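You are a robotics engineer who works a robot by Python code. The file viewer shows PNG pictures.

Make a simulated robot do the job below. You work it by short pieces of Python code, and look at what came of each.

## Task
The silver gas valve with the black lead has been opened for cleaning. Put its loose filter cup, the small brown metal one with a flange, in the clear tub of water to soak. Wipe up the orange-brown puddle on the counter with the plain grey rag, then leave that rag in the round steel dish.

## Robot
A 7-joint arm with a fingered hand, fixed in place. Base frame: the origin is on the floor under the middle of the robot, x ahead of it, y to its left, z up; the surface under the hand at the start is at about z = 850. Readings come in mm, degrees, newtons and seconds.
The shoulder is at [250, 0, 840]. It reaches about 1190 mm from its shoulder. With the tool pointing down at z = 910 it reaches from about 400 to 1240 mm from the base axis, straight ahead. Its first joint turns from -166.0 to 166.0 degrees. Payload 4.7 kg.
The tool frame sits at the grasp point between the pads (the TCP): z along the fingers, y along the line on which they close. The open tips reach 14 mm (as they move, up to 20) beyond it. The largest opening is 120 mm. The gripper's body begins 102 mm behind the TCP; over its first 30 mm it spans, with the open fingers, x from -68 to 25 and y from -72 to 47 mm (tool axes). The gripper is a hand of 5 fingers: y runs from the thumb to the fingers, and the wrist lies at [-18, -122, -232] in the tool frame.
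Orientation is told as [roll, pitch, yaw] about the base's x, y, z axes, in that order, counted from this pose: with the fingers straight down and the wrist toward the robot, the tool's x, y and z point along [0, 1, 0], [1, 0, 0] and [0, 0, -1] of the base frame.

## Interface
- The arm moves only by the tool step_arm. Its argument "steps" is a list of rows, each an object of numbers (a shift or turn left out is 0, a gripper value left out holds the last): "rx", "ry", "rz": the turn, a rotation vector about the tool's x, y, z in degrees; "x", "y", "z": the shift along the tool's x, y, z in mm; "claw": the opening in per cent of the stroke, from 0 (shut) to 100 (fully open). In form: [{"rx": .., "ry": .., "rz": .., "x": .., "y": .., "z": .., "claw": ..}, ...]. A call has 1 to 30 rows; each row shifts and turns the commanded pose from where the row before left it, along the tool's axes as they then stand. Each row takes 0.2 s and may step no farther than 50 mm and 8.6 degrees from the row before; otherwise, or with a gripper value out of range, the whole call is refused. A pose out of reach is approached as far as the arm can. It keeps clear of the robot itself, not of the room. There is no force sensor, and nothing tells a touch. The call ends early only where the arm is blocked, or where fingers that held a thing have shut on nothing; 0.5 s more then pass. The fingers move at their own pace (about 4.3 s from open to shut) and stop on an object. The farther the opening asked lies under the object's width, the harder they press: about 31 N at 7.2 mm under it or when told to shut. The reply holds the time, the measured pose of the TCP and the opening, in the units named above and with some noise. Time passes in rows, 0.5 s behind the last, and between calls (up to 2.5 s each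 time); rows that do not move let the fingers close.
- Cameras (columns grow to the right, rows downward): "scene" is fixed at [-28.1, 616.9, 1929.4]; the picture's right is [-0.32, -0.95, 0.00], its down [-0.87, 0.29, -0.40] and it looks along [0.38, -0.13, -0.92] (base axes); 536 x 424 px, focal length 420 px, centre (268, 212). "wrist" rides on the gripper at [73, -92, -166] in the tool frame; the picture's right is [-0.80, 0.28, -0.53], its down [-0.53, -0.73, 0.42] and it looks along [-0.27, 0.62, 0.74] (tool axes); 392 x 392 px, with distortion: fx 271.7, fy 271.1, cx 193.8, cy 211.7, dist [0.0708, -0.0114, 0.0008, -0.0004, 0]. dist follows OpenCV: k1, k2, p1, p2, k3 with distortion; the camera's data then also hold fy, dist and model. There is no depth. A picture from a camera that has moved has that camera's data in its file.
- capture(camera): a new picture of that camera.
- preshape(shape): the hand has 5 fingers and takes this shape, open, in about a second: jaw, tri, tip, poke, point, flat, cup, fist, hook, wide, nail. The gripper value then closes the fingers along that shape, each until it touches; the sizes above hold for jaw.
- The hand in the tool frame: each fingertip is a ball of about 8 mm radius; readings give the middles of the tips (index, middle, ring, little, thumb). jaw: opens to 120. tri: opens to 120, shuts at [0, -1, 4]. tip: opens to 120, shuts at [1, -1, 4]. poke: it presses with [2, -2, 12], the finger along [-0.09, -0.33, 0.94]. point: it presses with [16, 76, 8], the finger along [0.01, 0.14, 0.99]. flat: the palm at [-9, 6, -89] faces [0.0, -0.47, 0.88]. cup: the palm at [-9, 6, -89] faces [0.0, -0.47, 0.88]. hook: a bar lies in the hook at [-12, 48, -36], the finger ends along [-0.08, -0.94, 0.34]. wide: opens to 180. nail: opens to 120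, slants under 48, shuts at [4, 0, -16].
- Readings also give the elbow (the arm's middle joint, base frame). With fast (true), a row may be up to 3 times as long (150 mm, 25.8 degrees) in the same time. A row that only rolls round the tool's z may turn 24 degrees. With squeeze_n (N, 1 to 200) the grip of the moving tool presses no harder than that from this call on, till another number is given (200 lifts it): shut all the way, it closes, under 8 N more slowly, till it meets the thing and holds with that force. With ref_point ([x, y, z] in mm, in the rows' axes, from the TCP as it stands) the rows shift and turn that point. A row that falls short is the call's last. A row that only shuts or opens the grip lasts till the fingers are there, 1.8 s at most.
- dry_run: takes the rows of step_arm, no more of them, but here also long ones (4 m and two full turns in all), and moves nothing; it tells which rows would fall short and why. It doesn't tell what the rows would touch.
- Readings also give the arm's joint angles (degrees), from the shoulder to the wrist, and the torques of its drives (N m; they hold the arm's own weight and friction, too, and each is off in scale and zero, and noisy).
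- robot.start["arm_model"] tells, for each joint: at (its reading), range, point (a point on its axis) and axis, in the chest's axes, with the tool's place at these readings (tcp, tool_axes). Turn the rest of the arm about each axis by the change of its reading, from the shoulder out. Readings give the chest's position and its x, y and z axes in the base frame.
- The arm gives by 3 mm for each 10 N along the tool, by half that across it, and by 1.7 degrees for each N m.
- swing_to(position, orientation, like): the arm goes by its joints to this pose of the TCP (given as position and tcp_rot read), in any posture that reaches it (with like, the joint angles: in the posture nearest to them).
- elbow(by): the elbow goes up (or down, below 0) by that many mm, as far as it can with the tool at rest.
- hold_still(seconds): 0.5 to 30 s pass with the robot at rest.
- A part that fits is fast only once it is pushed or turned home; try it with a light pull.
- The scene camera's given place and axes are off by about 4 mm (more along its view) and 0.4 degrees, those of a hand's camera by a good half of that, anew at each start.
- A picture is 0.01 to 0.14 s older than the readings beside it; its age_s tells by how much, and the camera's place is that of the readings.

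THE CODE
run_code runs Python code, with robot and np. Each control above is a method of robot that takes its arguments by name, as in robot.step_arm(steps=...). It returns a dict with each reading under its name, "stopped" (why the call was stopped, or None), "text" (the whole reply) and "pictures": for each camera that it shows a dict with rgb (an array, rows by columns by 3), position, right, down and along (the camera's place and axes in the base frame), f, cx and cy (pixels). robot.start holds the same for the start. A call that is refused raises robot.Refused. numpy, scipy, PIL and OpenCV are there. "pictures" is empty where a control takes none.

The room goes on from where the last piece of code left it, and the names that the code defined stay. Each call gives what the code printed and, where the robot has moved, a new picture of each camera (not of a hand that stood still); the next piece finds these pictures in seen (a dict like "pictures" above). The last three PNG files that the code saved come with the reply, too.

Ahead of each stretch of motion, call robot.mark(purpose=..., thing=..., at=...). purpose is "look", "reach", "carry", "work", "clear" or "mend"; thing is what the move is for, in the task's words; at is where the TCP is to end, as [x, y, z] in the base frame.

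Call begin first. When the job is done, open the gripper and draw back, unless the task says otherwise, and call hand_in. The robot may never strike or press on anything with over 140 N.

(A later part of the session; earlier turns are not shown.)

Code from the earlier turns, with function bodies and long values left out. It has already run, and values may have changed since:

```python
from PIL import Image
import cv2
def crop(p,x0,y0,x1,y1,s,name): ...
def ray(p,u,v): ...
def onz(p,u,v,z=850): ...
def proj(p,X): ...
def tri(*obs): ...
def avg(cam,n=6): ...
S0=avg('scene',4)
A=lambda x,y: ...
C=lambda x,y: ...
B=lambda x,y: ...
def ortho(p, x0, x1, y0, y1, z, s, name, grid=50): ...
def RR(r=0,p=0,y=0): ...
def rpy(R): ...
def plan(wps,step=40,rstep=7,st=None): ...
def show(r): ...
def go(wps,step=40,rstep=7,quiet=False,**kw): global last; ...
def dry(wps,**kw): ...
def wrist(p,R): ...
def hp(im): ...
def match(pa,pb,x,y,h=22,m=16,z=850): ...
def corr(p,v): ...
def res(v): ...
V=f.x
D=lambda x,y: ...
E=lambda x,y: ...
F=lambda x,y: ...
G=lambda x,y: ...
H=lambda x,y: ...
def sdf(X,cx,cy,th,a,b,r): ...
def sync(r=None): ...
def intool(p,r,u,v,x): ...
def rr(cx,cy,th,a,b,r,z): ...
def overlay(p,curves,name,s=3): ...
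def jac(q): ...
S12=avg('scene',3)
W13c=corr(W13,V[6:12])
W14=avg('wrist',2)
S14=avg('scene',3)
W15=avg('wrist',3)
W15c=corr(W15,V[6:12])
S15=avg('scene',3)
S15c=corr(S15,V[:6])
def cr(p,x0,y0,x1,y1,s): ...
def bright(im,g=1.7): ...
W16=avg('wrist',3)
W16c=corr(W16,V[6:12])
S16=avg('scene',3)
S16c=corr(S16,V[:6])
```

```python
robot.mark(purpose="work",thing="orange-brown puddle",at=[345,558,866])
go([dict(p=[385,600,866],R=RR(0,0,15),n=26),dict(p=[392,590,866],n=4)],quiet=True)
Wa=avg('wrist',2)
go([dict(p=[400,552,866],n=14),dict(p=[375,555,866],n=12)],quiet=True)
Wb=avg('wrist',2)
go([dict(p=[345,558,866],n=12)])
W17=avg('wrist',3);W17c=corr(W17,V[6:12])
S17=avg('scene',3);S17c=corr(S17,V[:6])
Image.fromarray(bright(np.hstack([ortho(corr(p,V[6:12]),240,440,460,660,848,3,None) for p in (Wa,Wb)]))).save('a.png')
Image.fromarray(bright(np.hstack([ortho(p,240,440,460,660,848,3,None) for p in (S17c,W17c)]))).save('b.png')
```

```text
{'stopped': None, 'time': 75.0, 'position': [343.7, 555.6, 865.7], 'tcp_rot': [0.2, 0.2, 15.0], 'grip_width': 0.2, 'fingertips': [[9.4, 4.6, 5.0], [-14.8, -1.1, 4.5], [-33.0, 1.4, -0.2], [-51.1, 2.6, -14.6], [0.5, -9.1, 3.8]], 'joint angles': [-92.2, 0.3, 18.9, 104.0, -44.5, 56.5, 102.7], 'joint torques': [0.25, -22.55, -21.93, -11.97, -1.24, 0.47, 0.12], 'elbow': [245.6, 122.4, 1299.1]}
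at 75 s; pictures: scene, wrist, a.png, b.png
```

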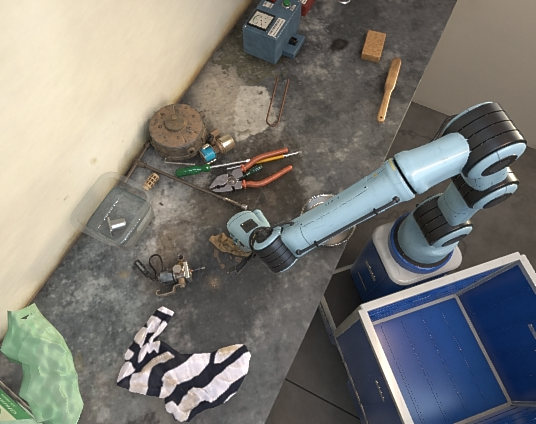

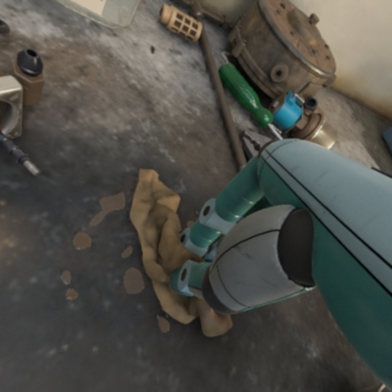

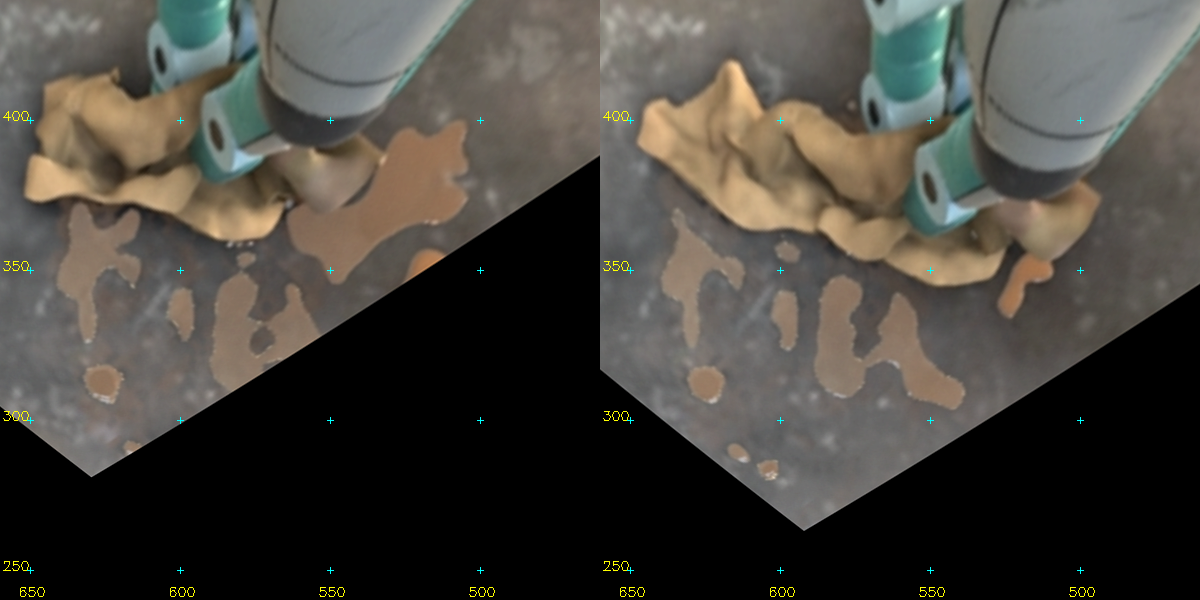

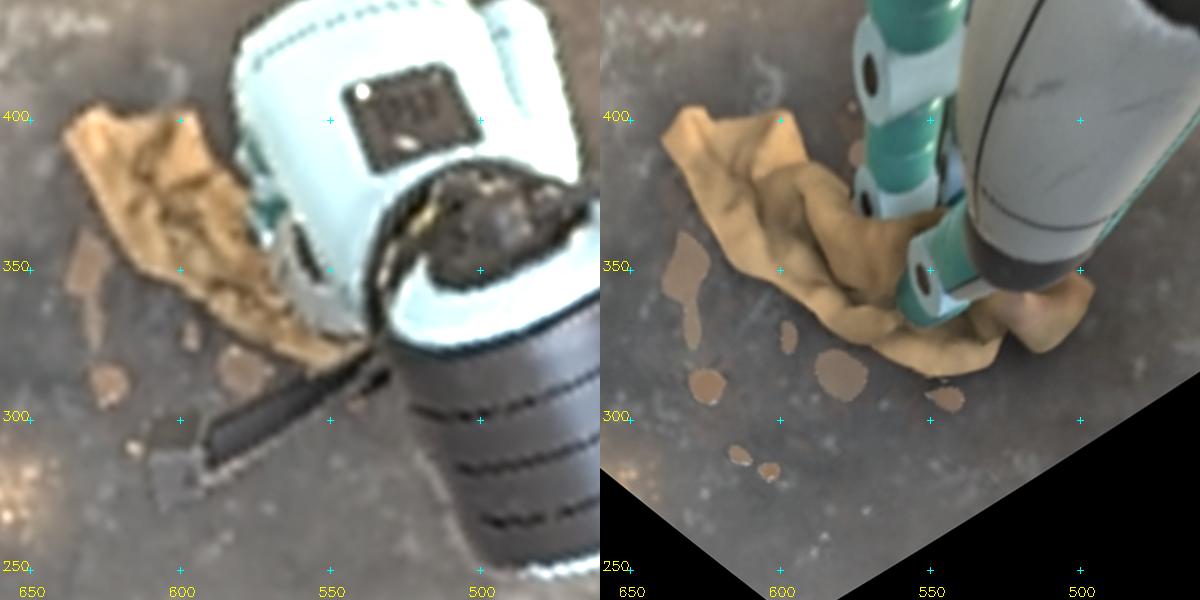

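```python
print('stem',tri((W17c,38,173),(W16c,101,214),(W13c,66,176)))
robot.mark(purpose="work",thing="orange-brown puddle",at=[395,618,866])
go([dict(p=[320,560,866],R=RR(0,0,5),n=9),dict(p=[305,590,866],R=RR(0,0,-10),n=11),dict(p=[294,612,866],R=RR(0,0,-25),n=10)],quiet=True)
Wa=avg('wrist',2);Sa=avg('scene',2)
go([dict(p=[330,626,866],n=12),dict(p=[372,632,866],R=RR(0,0,-15),n=12),dict(p=[395,618,866],R=RR(0,0,-5),n=6)])
W18=avg('wrist',3);W18c=corr(W18,V[6:12])
S18=avg('scene',3);S18c=corr(S18,V[:6])
def pair(s,w,name): Image.fromarray(bright(np.hstack([ortho(p,230,450,460,690,848,2.7,None) for p in (corr(s,V[:6]),corr(w,V[6:12]))]))).save(name)
pair(Sa,Wa,'a.png');pair(S18,W18,'b.png')
```

```text
stem (array([310.4, 665.4, 879.6]), [np.float64(0.0), np.float64(0.2), np.float64(0.2)])
{'stopped': None, 'time': 87.8, 'position': [392.9, 614.1, 865.1], 'tcp_rot': [-0.2, 0.1, -4.9], 'grip_width': 0.2, 'fingertips': [[8.9, 4.3, 5.0], [-14.8, -1.1, 4.5], [-33.0, 1.4, -0.2], [-51.1, 2.6, -14.6], [0.2, -7.7, 4.2]], 'joint angles': [-88.2, 12.6, 16.9, 89.2, -39.8, 69.3, 110.3], 'joint torques': [2.02, -27.97, -23.22, -12.54, -1.61, 0.61, 0.07], 'elbow': [259.1, 212.1, 1270.1]}
at 88 s; pictures: scene, wrist, a.png, b.png
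```

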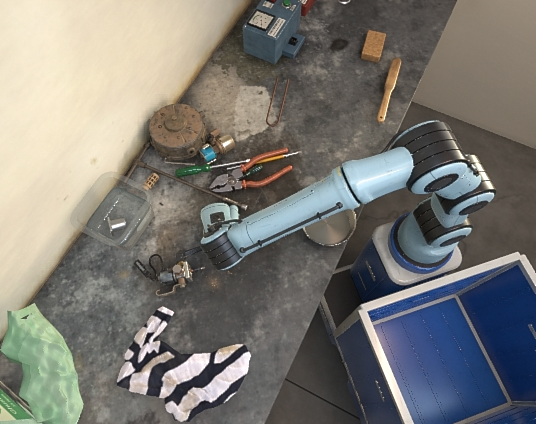

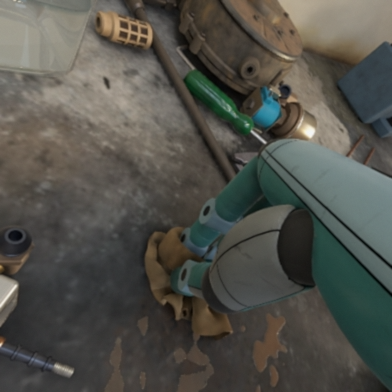

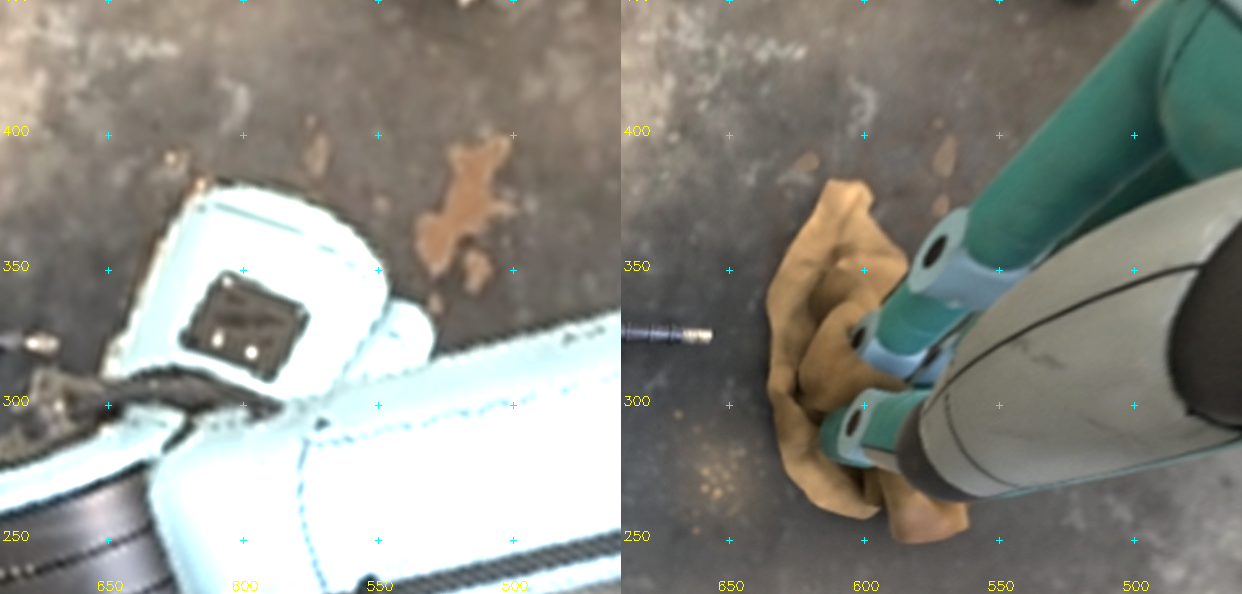

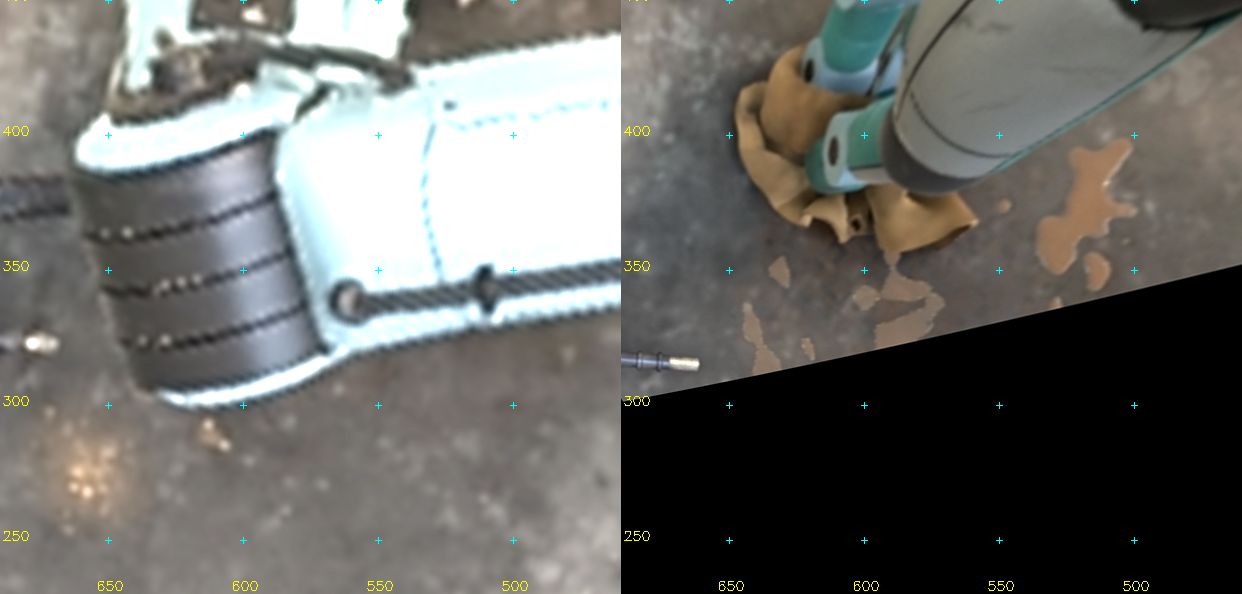

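```python
robot.mark(purpose="work",thing="orange-brown puddle",at=[365,508,866])
go([dict(p=[392,560,866],n=12),dict(p=[388,505,866],n=18)],quiet=True)
Wa=avg('wrist',2);Sa=avg('scene',2)
go([dict(p=[365,508,866],n=12),dict(n=6)])
W19=avg('wrist',3);S19=avg('scene',3)
pair(Sa,Wa,'a.png');pair(S19,W19,'b.png')
```

```text
{'stopped': None, 'time': 97.8, 'position': [363.4, 506.0, 865.1], 'tcp_rot': [-0.2, 0.1, -4.9], 'grip_width': 0.2, 'fingertips': [[8.9, 4.7, 4.9], [-14.8, -1.1, 4.5], [-33.0, 1.4, -0.2], [-51.1, 2.6, -14.6], [0.2, -7.7, 4.2]], 'joint angles': [-91.2, -1.4, 20.6, 104.0, -40.2, 67.4, 115.5], 'joint torques': [1.05, -20.8, -21.95, -11.91, -1.45, 0.57, 0.13], 'elbow': [246.1, 114.6, 1300.8]}
at 98 s; pictures: scene, wrist, a.png, b.png
```

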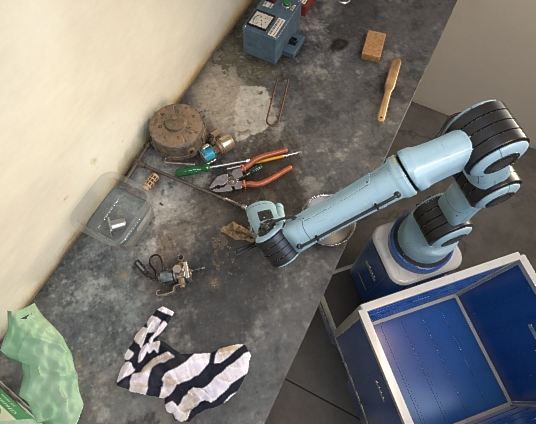

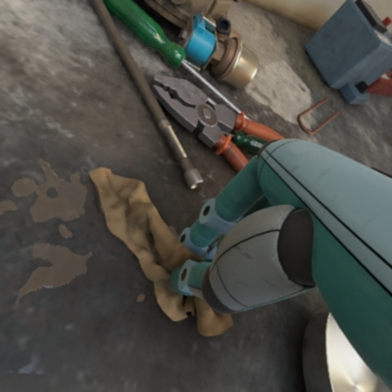

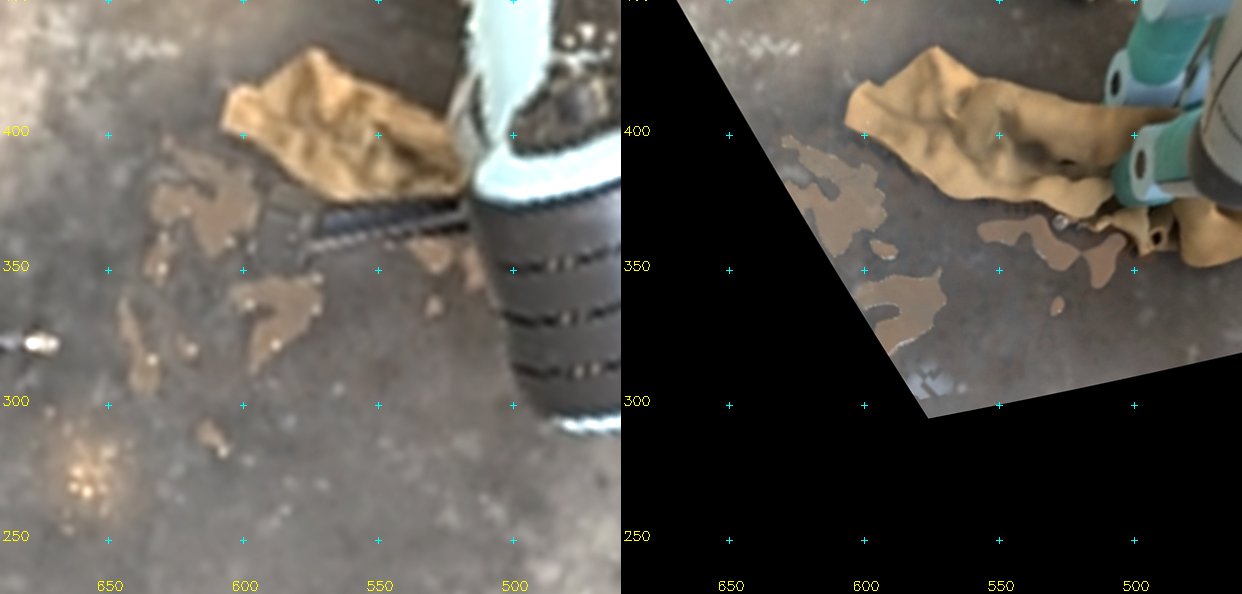

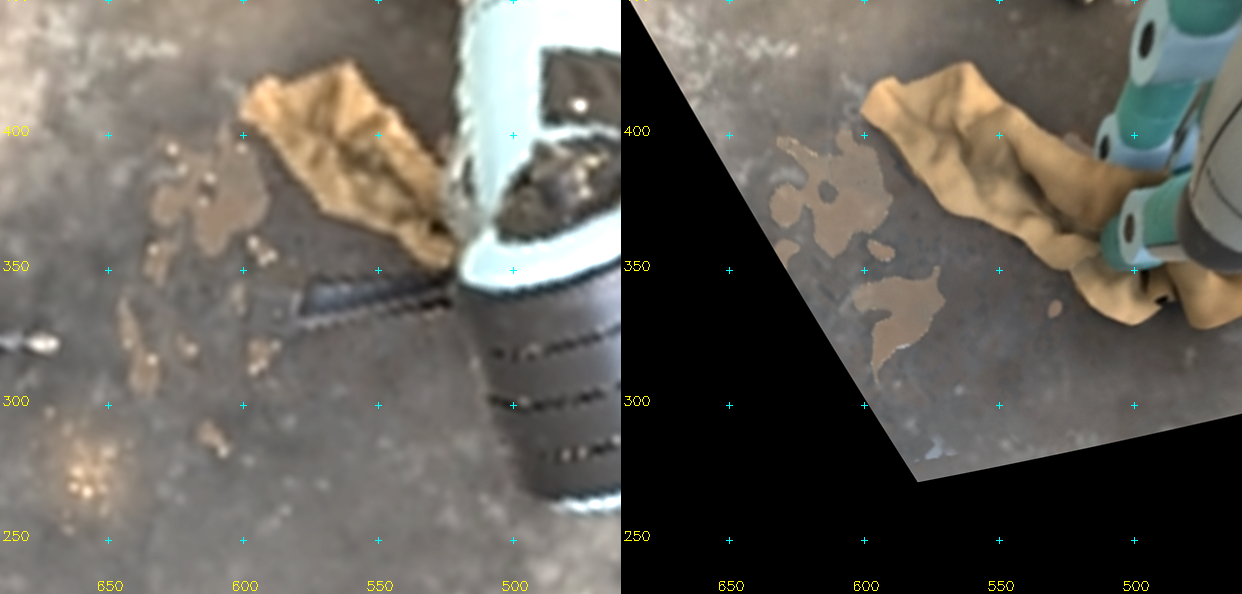

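```python
robot.mark(purpose="work",thing="orange-brown puddle",at=[325,560,869])
go([dict(p=[367,512,900],n=2),dict(p=[385,556,905],R=RR(0,0,5),n=3),dict(p=[386,558,869],n=3)],quiet=True)
Wa=avg('wrist',2);Sa=avg('scene',2)
go([dict(p=[325,560,869],R=RR(0,0,25),n=24)])
W20=avg('wrist',3);S20=avg('scene',3)
pair(Sa,Wa,'a.png');pair(S20,W20,'b.png')
```

```text
{'stopped': None, 'time': 104.9, 'position': [323.3, 556.9, 868.0], 'tcp_rot': [0.0, -0.1, 24.9], 'grip_width': 0.2, 'fingertips': [[8.9, 4.7, 4.9], [-14.8, -1.1, 4.5], [-33.0, 1.4, -0.2], [-51.1, 2.6, -14.6], [0.2, -7.7, 4.2]], 'joint angles': [-93.6, -2.9, 21.4, 104.6, -45.7, 51.8, 96.4], 'joint torques': [1.6, -21.19, -21.95, -13.25, -1.47, 0.22, 0.16], 'elbow': [242.7, 104.9, 1301.2]}
at 105 s; pictures: scene, wrist, a.png, b.png
```

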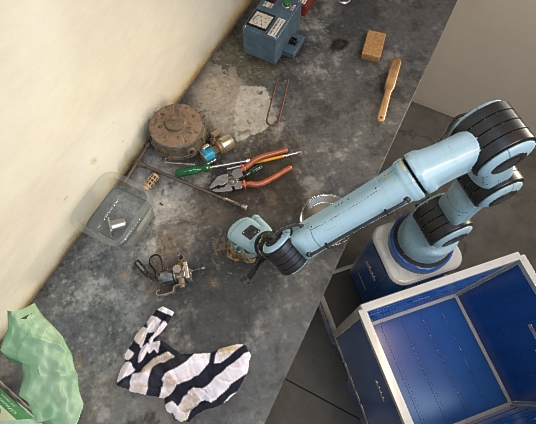

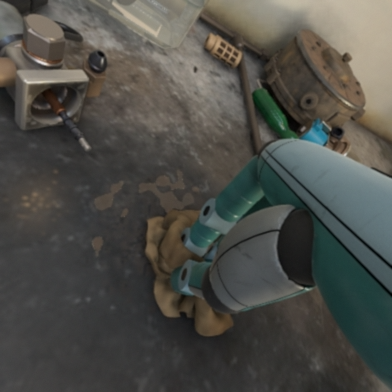

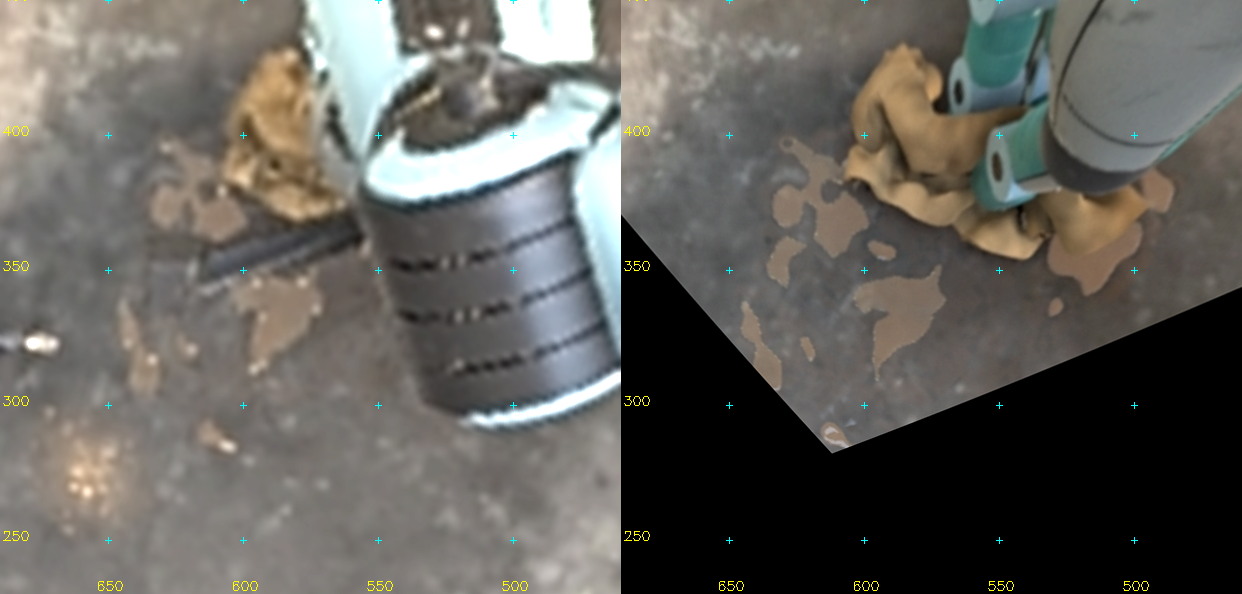

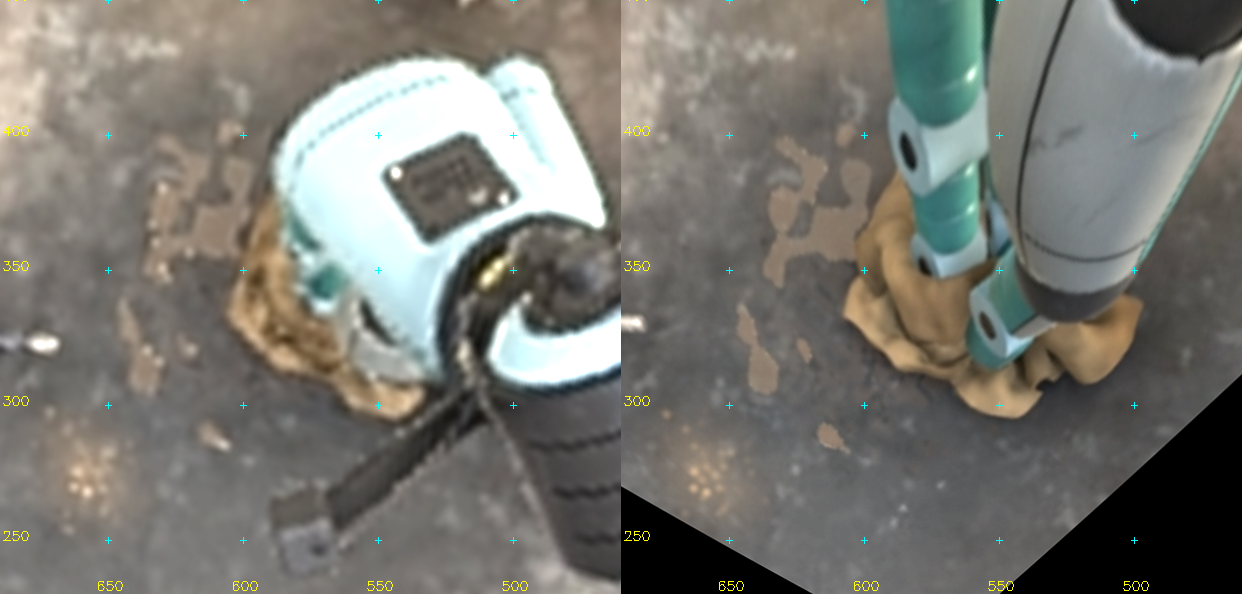

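```python
robot.mark(purpose="work",thing="orange-brown puddle",at=[385,618,870])
go([dict(p=[303,585,870],R=RR(0,0,15),n=10),dict(p=[303,608,870],R=RR(0,0,0),n=10),dict(n=3)],quiet=True)
Wa=avg('wrist',2);Sa=avg('scene',2)
go([dict(p=[340,620,871],R=RR(0,0,-10),n=16)])
W21=avg('wrist',3);S21=avg('scene',3)
pair(Sa,Wa,'a.png');pair(S21,W21,'b.png')
```

```text
{'stopped': None, 'time': 113.2, 'position': [339.2, 618.5, 871.2], 'tcp_rot': [-0.3, 0.2, -10.0], 'grip_width': 0.2, 'fingertips': [[8.9, 4.7, 4.9], [-14.8, -1.1, 4.5], [-33.0, 1.4, -0.2], [-51.1, 2.6, -14.6], [0.2, -7.7, 4.2]], 'joint angles': [-93.2, 13.3, 18.0, 86.0, -36.9, 76.0, 116.7], 'joint torques': [1.43, -29.17, -25.32, -12.69, -1.55, 0.82, 0.18], 'elbow': [238.7, 220.7, 1263.8]}
at 113 s; pictures: scene, wrist, a.png, b.png
```

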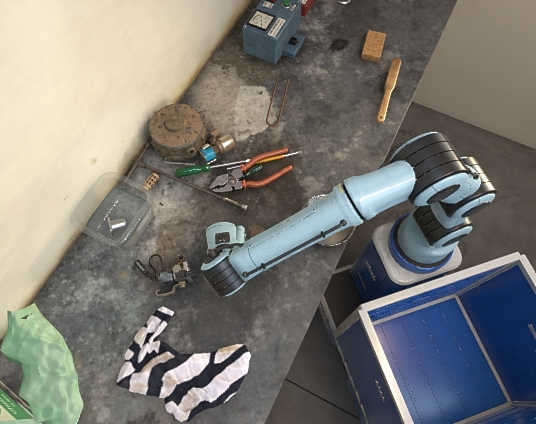

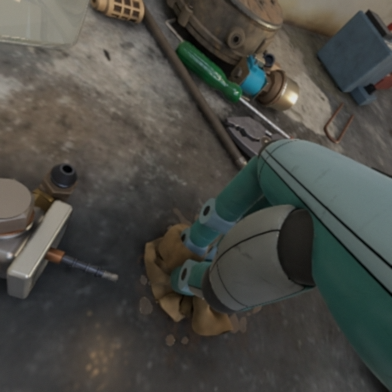

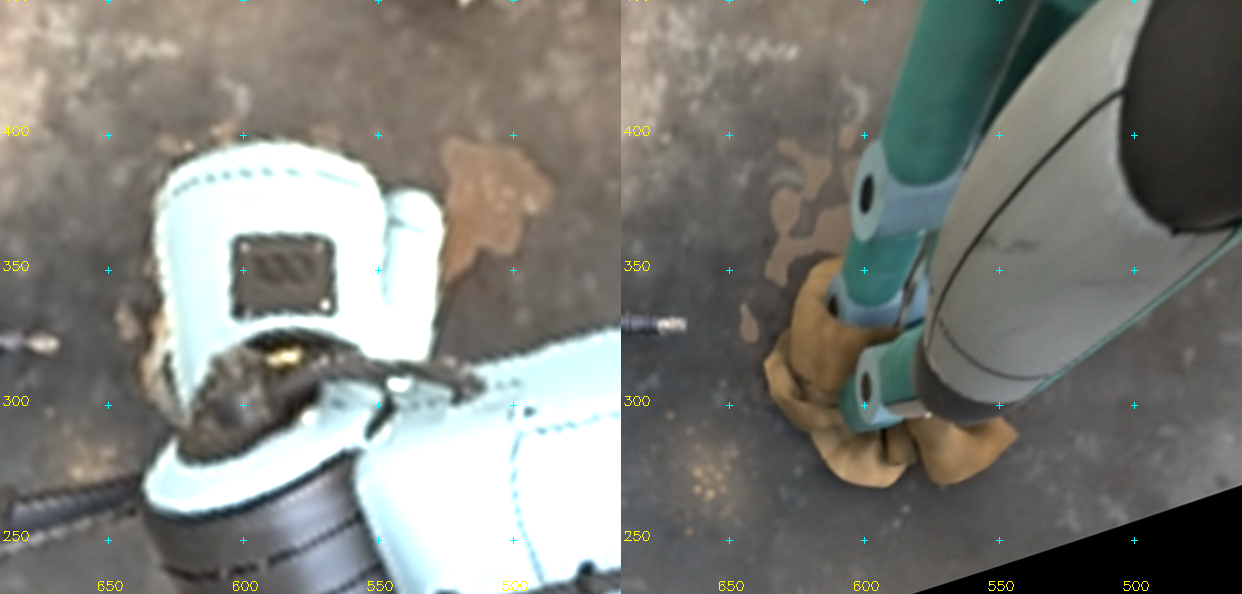

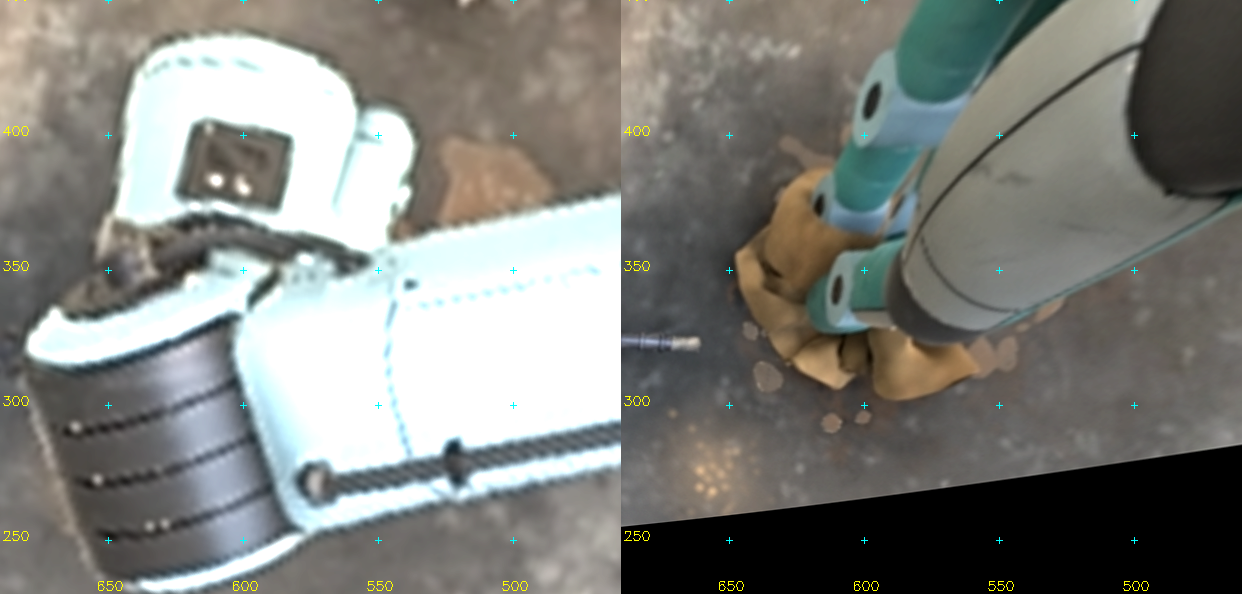

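```python
def col(p,x,y,sc=True):
    q=corr(p,V[:6] if sc else V[6:12]);return ortho(q,x-3,x+3,y-3,y+3,848,1,None,0).reshape(-1,3).mean(0).round()
print('orig',col(S0,345,550),'counter',col(S0,375,470),col(S0,300,510),col(S0,350,620))
print('S12',col(S12,320,565),'S15',col(S15,350,610),col(S15,297,605),col(S15,313,542),'S16',col(S16,378,520),col(S16,383,595))
print('S19',col(S19,372,607),'Sa',col(Sa,385,515),col(Sa,365,510),col(Sa,380,495))
Image.fromarray(np.hstack([cr(p,200,205,290,295,6) for p in (S16,Sa)])).save('a.png')
```

```text
orig [145.  95.  54.] counter [68. 62. 54.] [76. 72. 69.] [76. 73. 71.]
S12 [90. 71. 57.] S15 [98. 81. 67.] [102.  78.  58.] [102.  79.  62.] S16 [106.  80.  59.] [99. 84. 70.]
S19 [92. 80. 68.] Sa [100.  82.  67.] [99. 79. 64.] [95. 80. 65.]
at 113 s; pictures: a.png
```

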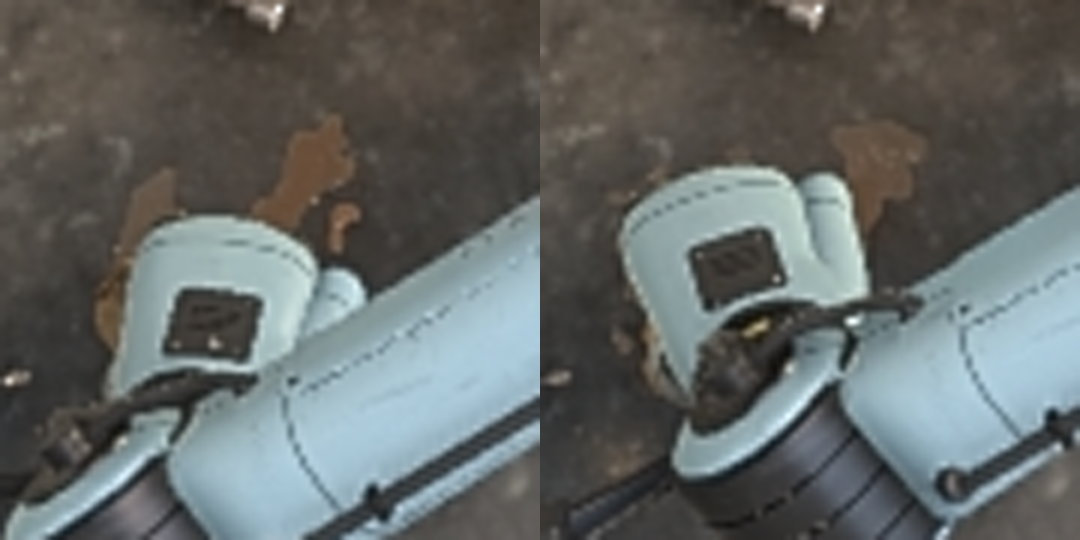

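```python
robot.mark(purpose="work",thing="orange-brown puddle",at=[378,462,872])
go([dict(p=[388,620,872],n=22),dict(p=[392,600,872],n=8)],quiet=True)
go([dict(p=[382,520,872],n=28)],quiet=True)
Wa=avg('wrist',2);Sa=avg('scene',2)
go([dict(p=[378,462,872],n=22),dict(n=8)])
W22=avg('wrist',3);S22=avg('scene',3)
def pair(s,w,name): Image.fromarray(bright(np.hstack([ortho(p,250,460,430,680,848,2.5,None) for p in (corr(s,V[:6]),corr(w,V[6:12]))]))).save(name)
pair(Sa,Wa,'a.png');pair(S22,W22,'b.png')
```

```text
{'stopped': None, 'time': 131.5, 'position': [373.0, 459.9, 871.1], 'tcp_rot': [-0.2, 0.2, -10.0], 'grip_width': 0.2, 'fingertips': [[8.9, 4.7, 4.9], [-14.8, -1.1, 4.5], [-33.0, 1.4, -0.2], [-51.1, 2.6, -14.6], [0.2, -7.7, 4.2]], 'joint angles': [-89.9, -4.7, 19.0, 109.4, -39.1, 69.2, 118.5], 'joint torques': [1.24, -17.91, -20.18, -12.4, -1.46, 0.75, 0.12], 'elbow': [249.5, 82.3, 1307.6]}
at 132 s; pictures: scene, wrist, a.png, b.png
```

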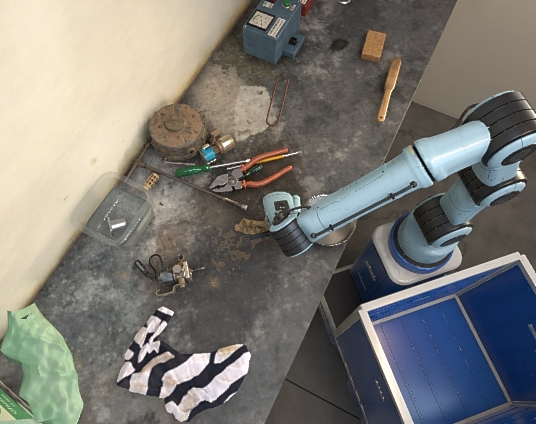

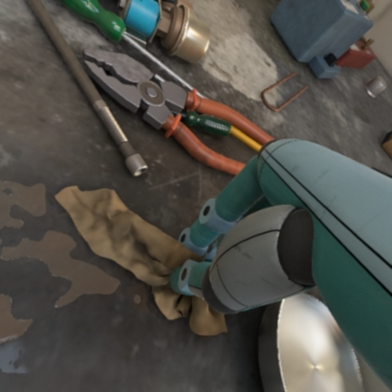

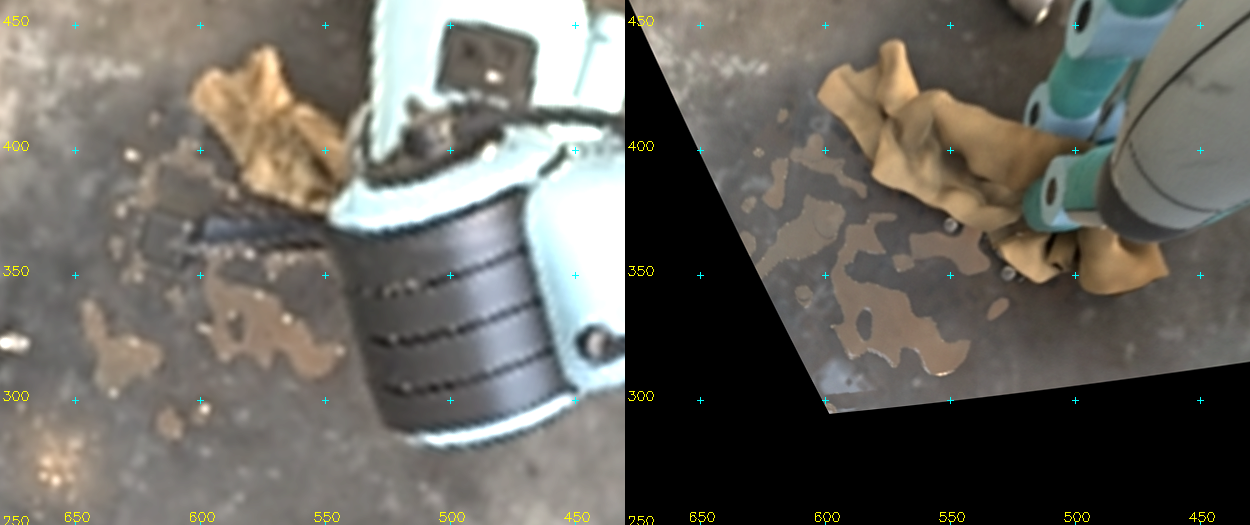

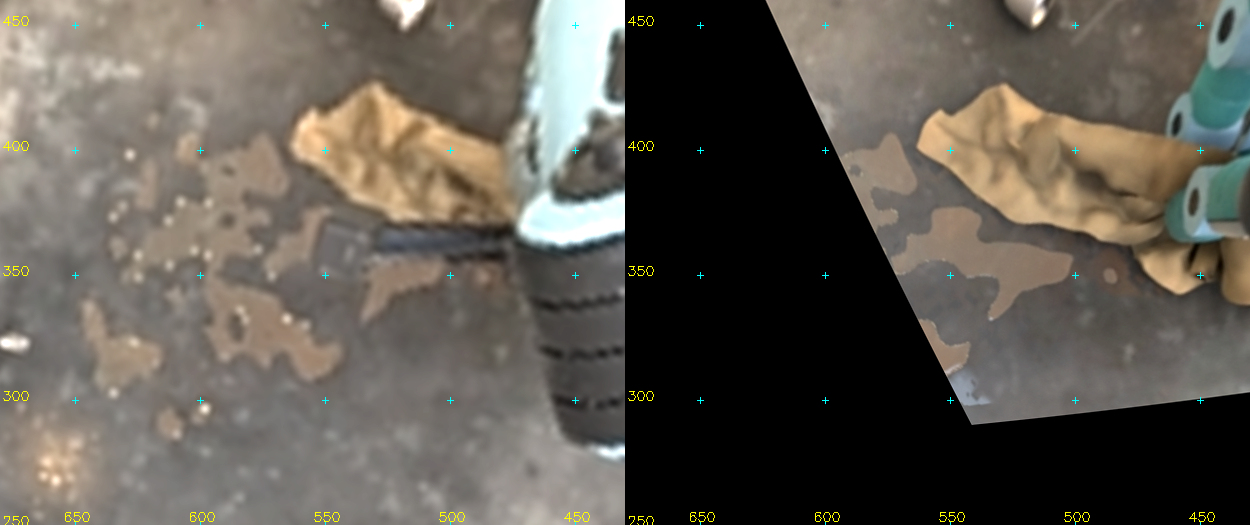

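```python
robot.mark(purpose="work",thing="orange-brown puddle",at=[350,530,965])
robot.hold_still(seconds=4)
Wa=avg('wrist',2);Sa=avg('scene',2)
go([dict(p=[379,466,900],n=2),dict(p=[383,480,930],n=2),dict(p=[385,505,965],n=2),dict(p=[350,540,970],n=3)])
W23=avg('wrist',3);S23=avg('scene',3)
pair(Sa,Wa,'a.png');pair(S23,W23,'b.png')
Image.fromarray(bright(cr(W23,20,130,320,392,3.5))).save('c.png')
```

```text
{'stopped': None, 'time': 137.8, 'position': [345.8, 537.9, 970.4], 'tcp_rot': [-0.3, 0.0, -10.1], 'grip_width': 0.2, 'fingertips': [[8.9, 4.7, 4.9], [-14.8, -1.1, 4.5], [-33.0, 1.4, -0.2], [-51.1, 2.6, -14.6], [0.2, -7.7, 4.2]], 'joint angles': [-92.9, 3.5, 12.5, 93.4, -36.2, 82.3, 111.7], 'joint torques': [0.72, -22.79, -22.4, -13.71, -1.62, 0.49, 0.16], 'elbow': [246.0, 121.5, 1303.5]}
at 138 s; pictures: scene, wrist, a.png, b.png, c.png
```

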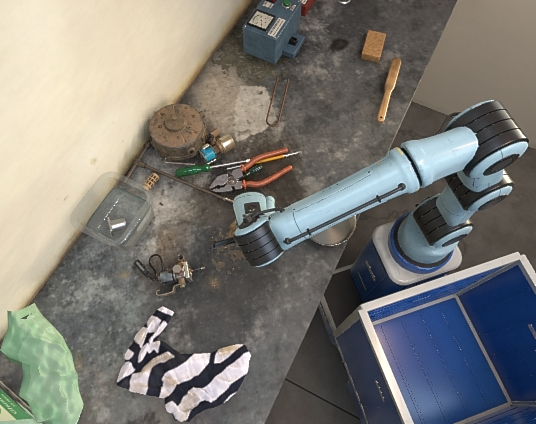

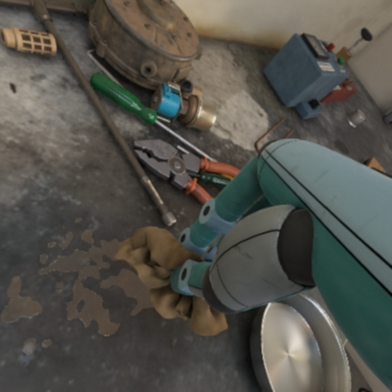

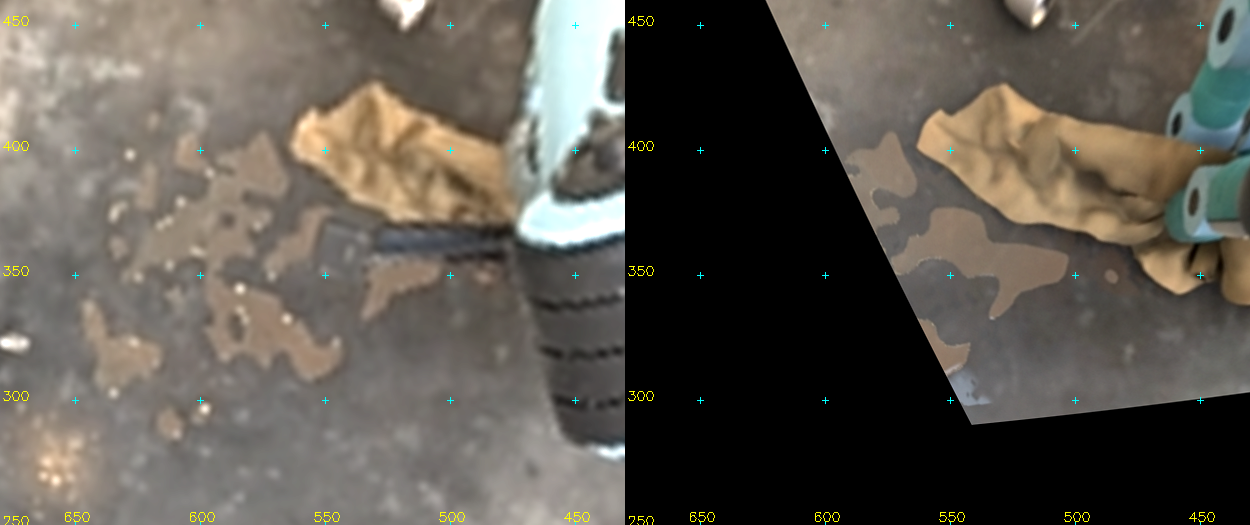

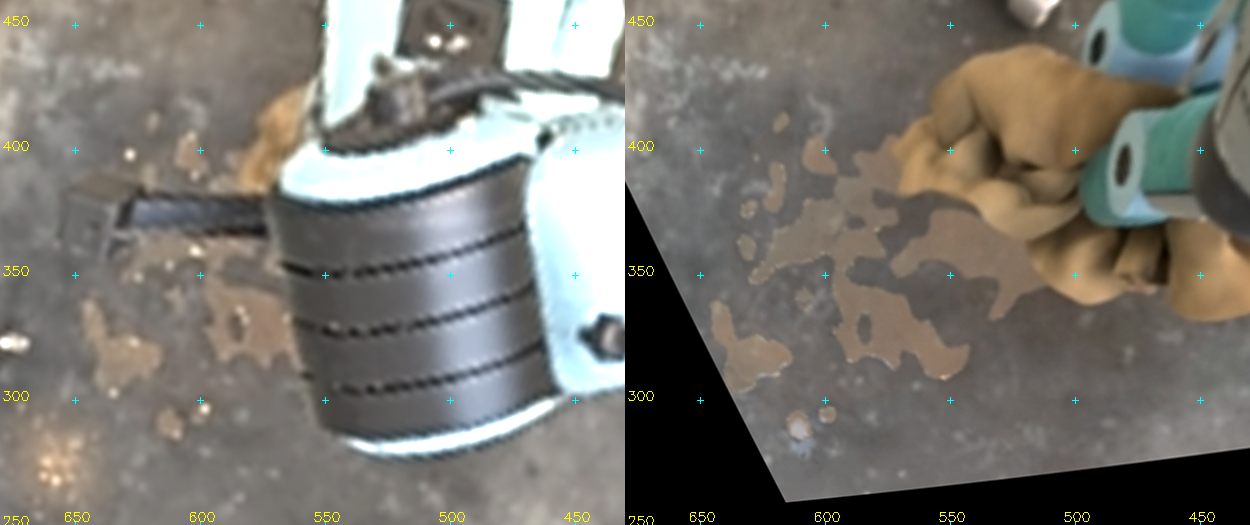

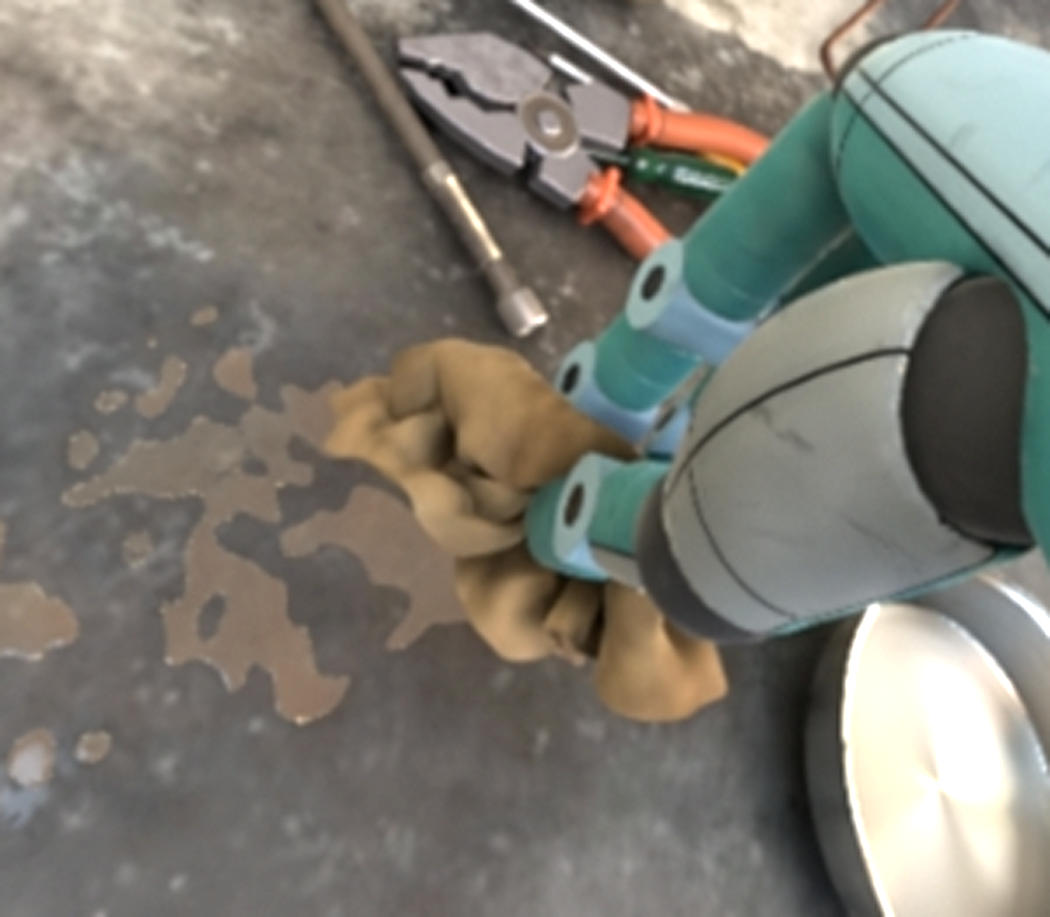

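```python
def dab(x,y,yaw,t=4,z=867,back=42,look=True):
    R=RR(0,0,yaw);ex=R[:,0];p=np.array([x,y,z],float)
    robot.mark(purpose="work",thing="orange-brown puddle",at=[x,y,z])
    up=lambda b,h:p+ex*b+[0,0,h]
    go([dict(p=up(back,75),R=R),dict(p=up(back*.55,45),n=2),dict(p=up(back*.15,18),n=2),dict(p=p,n=2)],quiet=True)
    robot.hold_still(seconds=t)
    a=(avg('scene',2),avg('wrist',2))
    go([dict(p=up(4,28),n=1),dict(p=up(18,60),n=1),dict(p=up(35,95),n=1)],quiet=True)
    b=(avg('scene',2),avg('wrist',2))
    pair(*a,'a.png');pair(*b,'b.png');return a,b
d1=dab(324,530,6)
```

```text
at 145 s; pictures: scene, wrist, a.png, b.png
```

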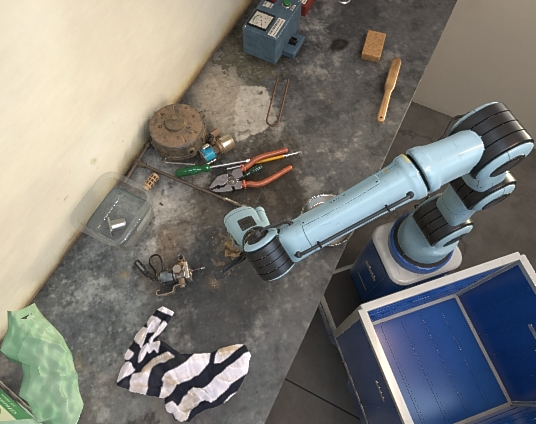

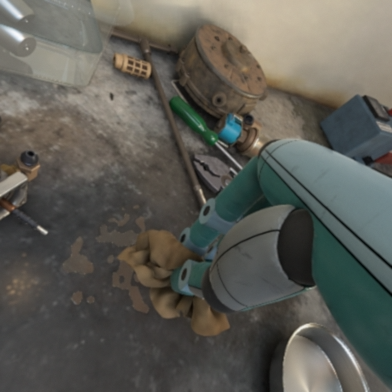

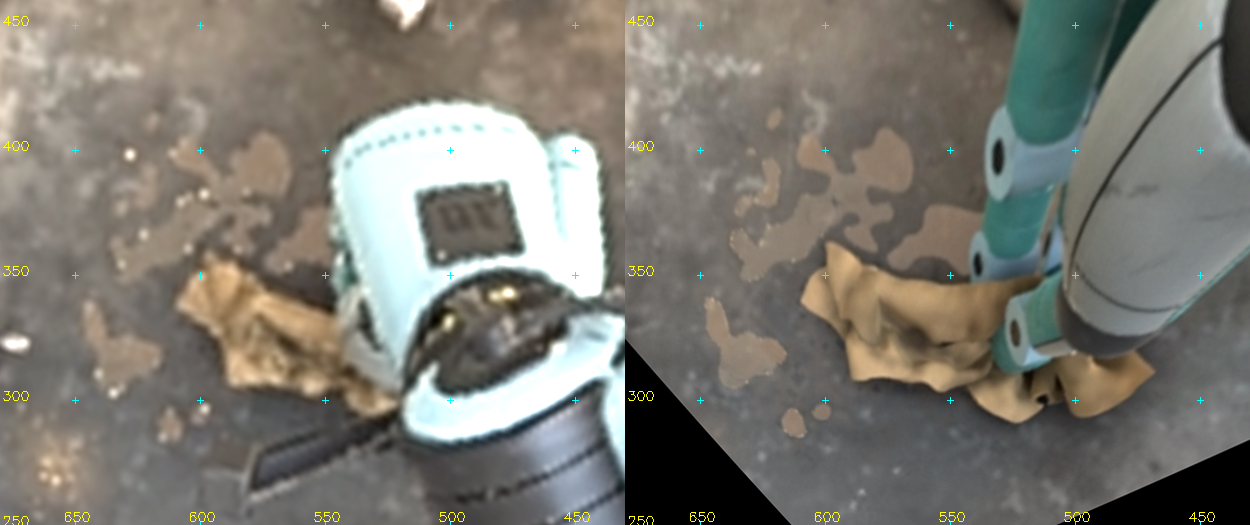

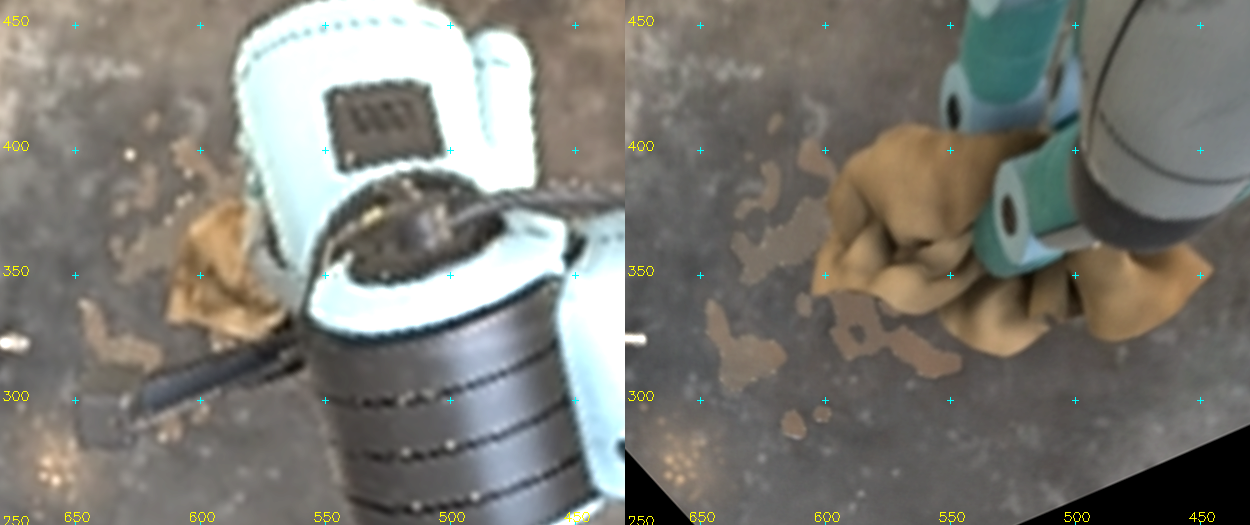

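```python
def sweep(p0,p1,yaw,yaw1=None,z=866,back=42,v=3,t=2,end=None,**kw):
    R=RR(0,0,yaw);ex=R[:,0];p=np.array([*p0,z],float);R1=RR(0,0,yaw if yaw1 is None else yaw1)
    robot.mark(purpose="work",thing="orange-brown puddle",at=[*p1,z])
    up=lambda b,h:p+ex*b+[0,0,h]
    go([dict(p=up(back,75),R=R),dict(p=up(back*.5,45),n=1),dict(p=up(back*.1,18),n=1),dict(p=p,n=2),dict(p=[*p1,z],R=R1,step=v)],quiet=True,**kw)
    if t: robot.hold_still(seconds=t)
    a=(avg('scene',2),avg('wrist',2))
    p=np.array([*p1,z],float);ex=R1[:,0]
    go([dict(p=up(4,28),n=1),dict(p=up(18,60),n=1),dict(p=up(30,90),n=1)]+([dict(p=end)] if end else []))
    b=(avg('scene',2),avg('wrist',2))
    pair(*a,'a.png');pair(*b,'b.png');return a,b
d2=sweep((362,540),(305,540),10,back=55,end=[385,570,960],squeeze_n=12)
```

```text
{'stopped': None, 'time': 154.3, 'position': [378.6, 567.6, 959.2], 'tcp_rot': [-0.2, 0.2, 10.2], 'grip_width': 0.2, 'fingertips': [[7.9, 4.9, 5.5], [-12.0, 0.6, 5.2], [-33.0, 1.4, -0.2], [-51.1, 2.6, -14.6], [0.0, -9.1, 4.8]], 'joint angles': [-88.8, 0.5, 15.5, 94.7, -39.7, 67.0, 94.0], 'joint torques': [0.55, -22.59, -22.49, -13.46, -1.65, 0.12, 0.14], 'elbow': [252.8, 109.0, 1305.9]}
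at 154 s; pictures: scene, wrist, a.png, b.png
```

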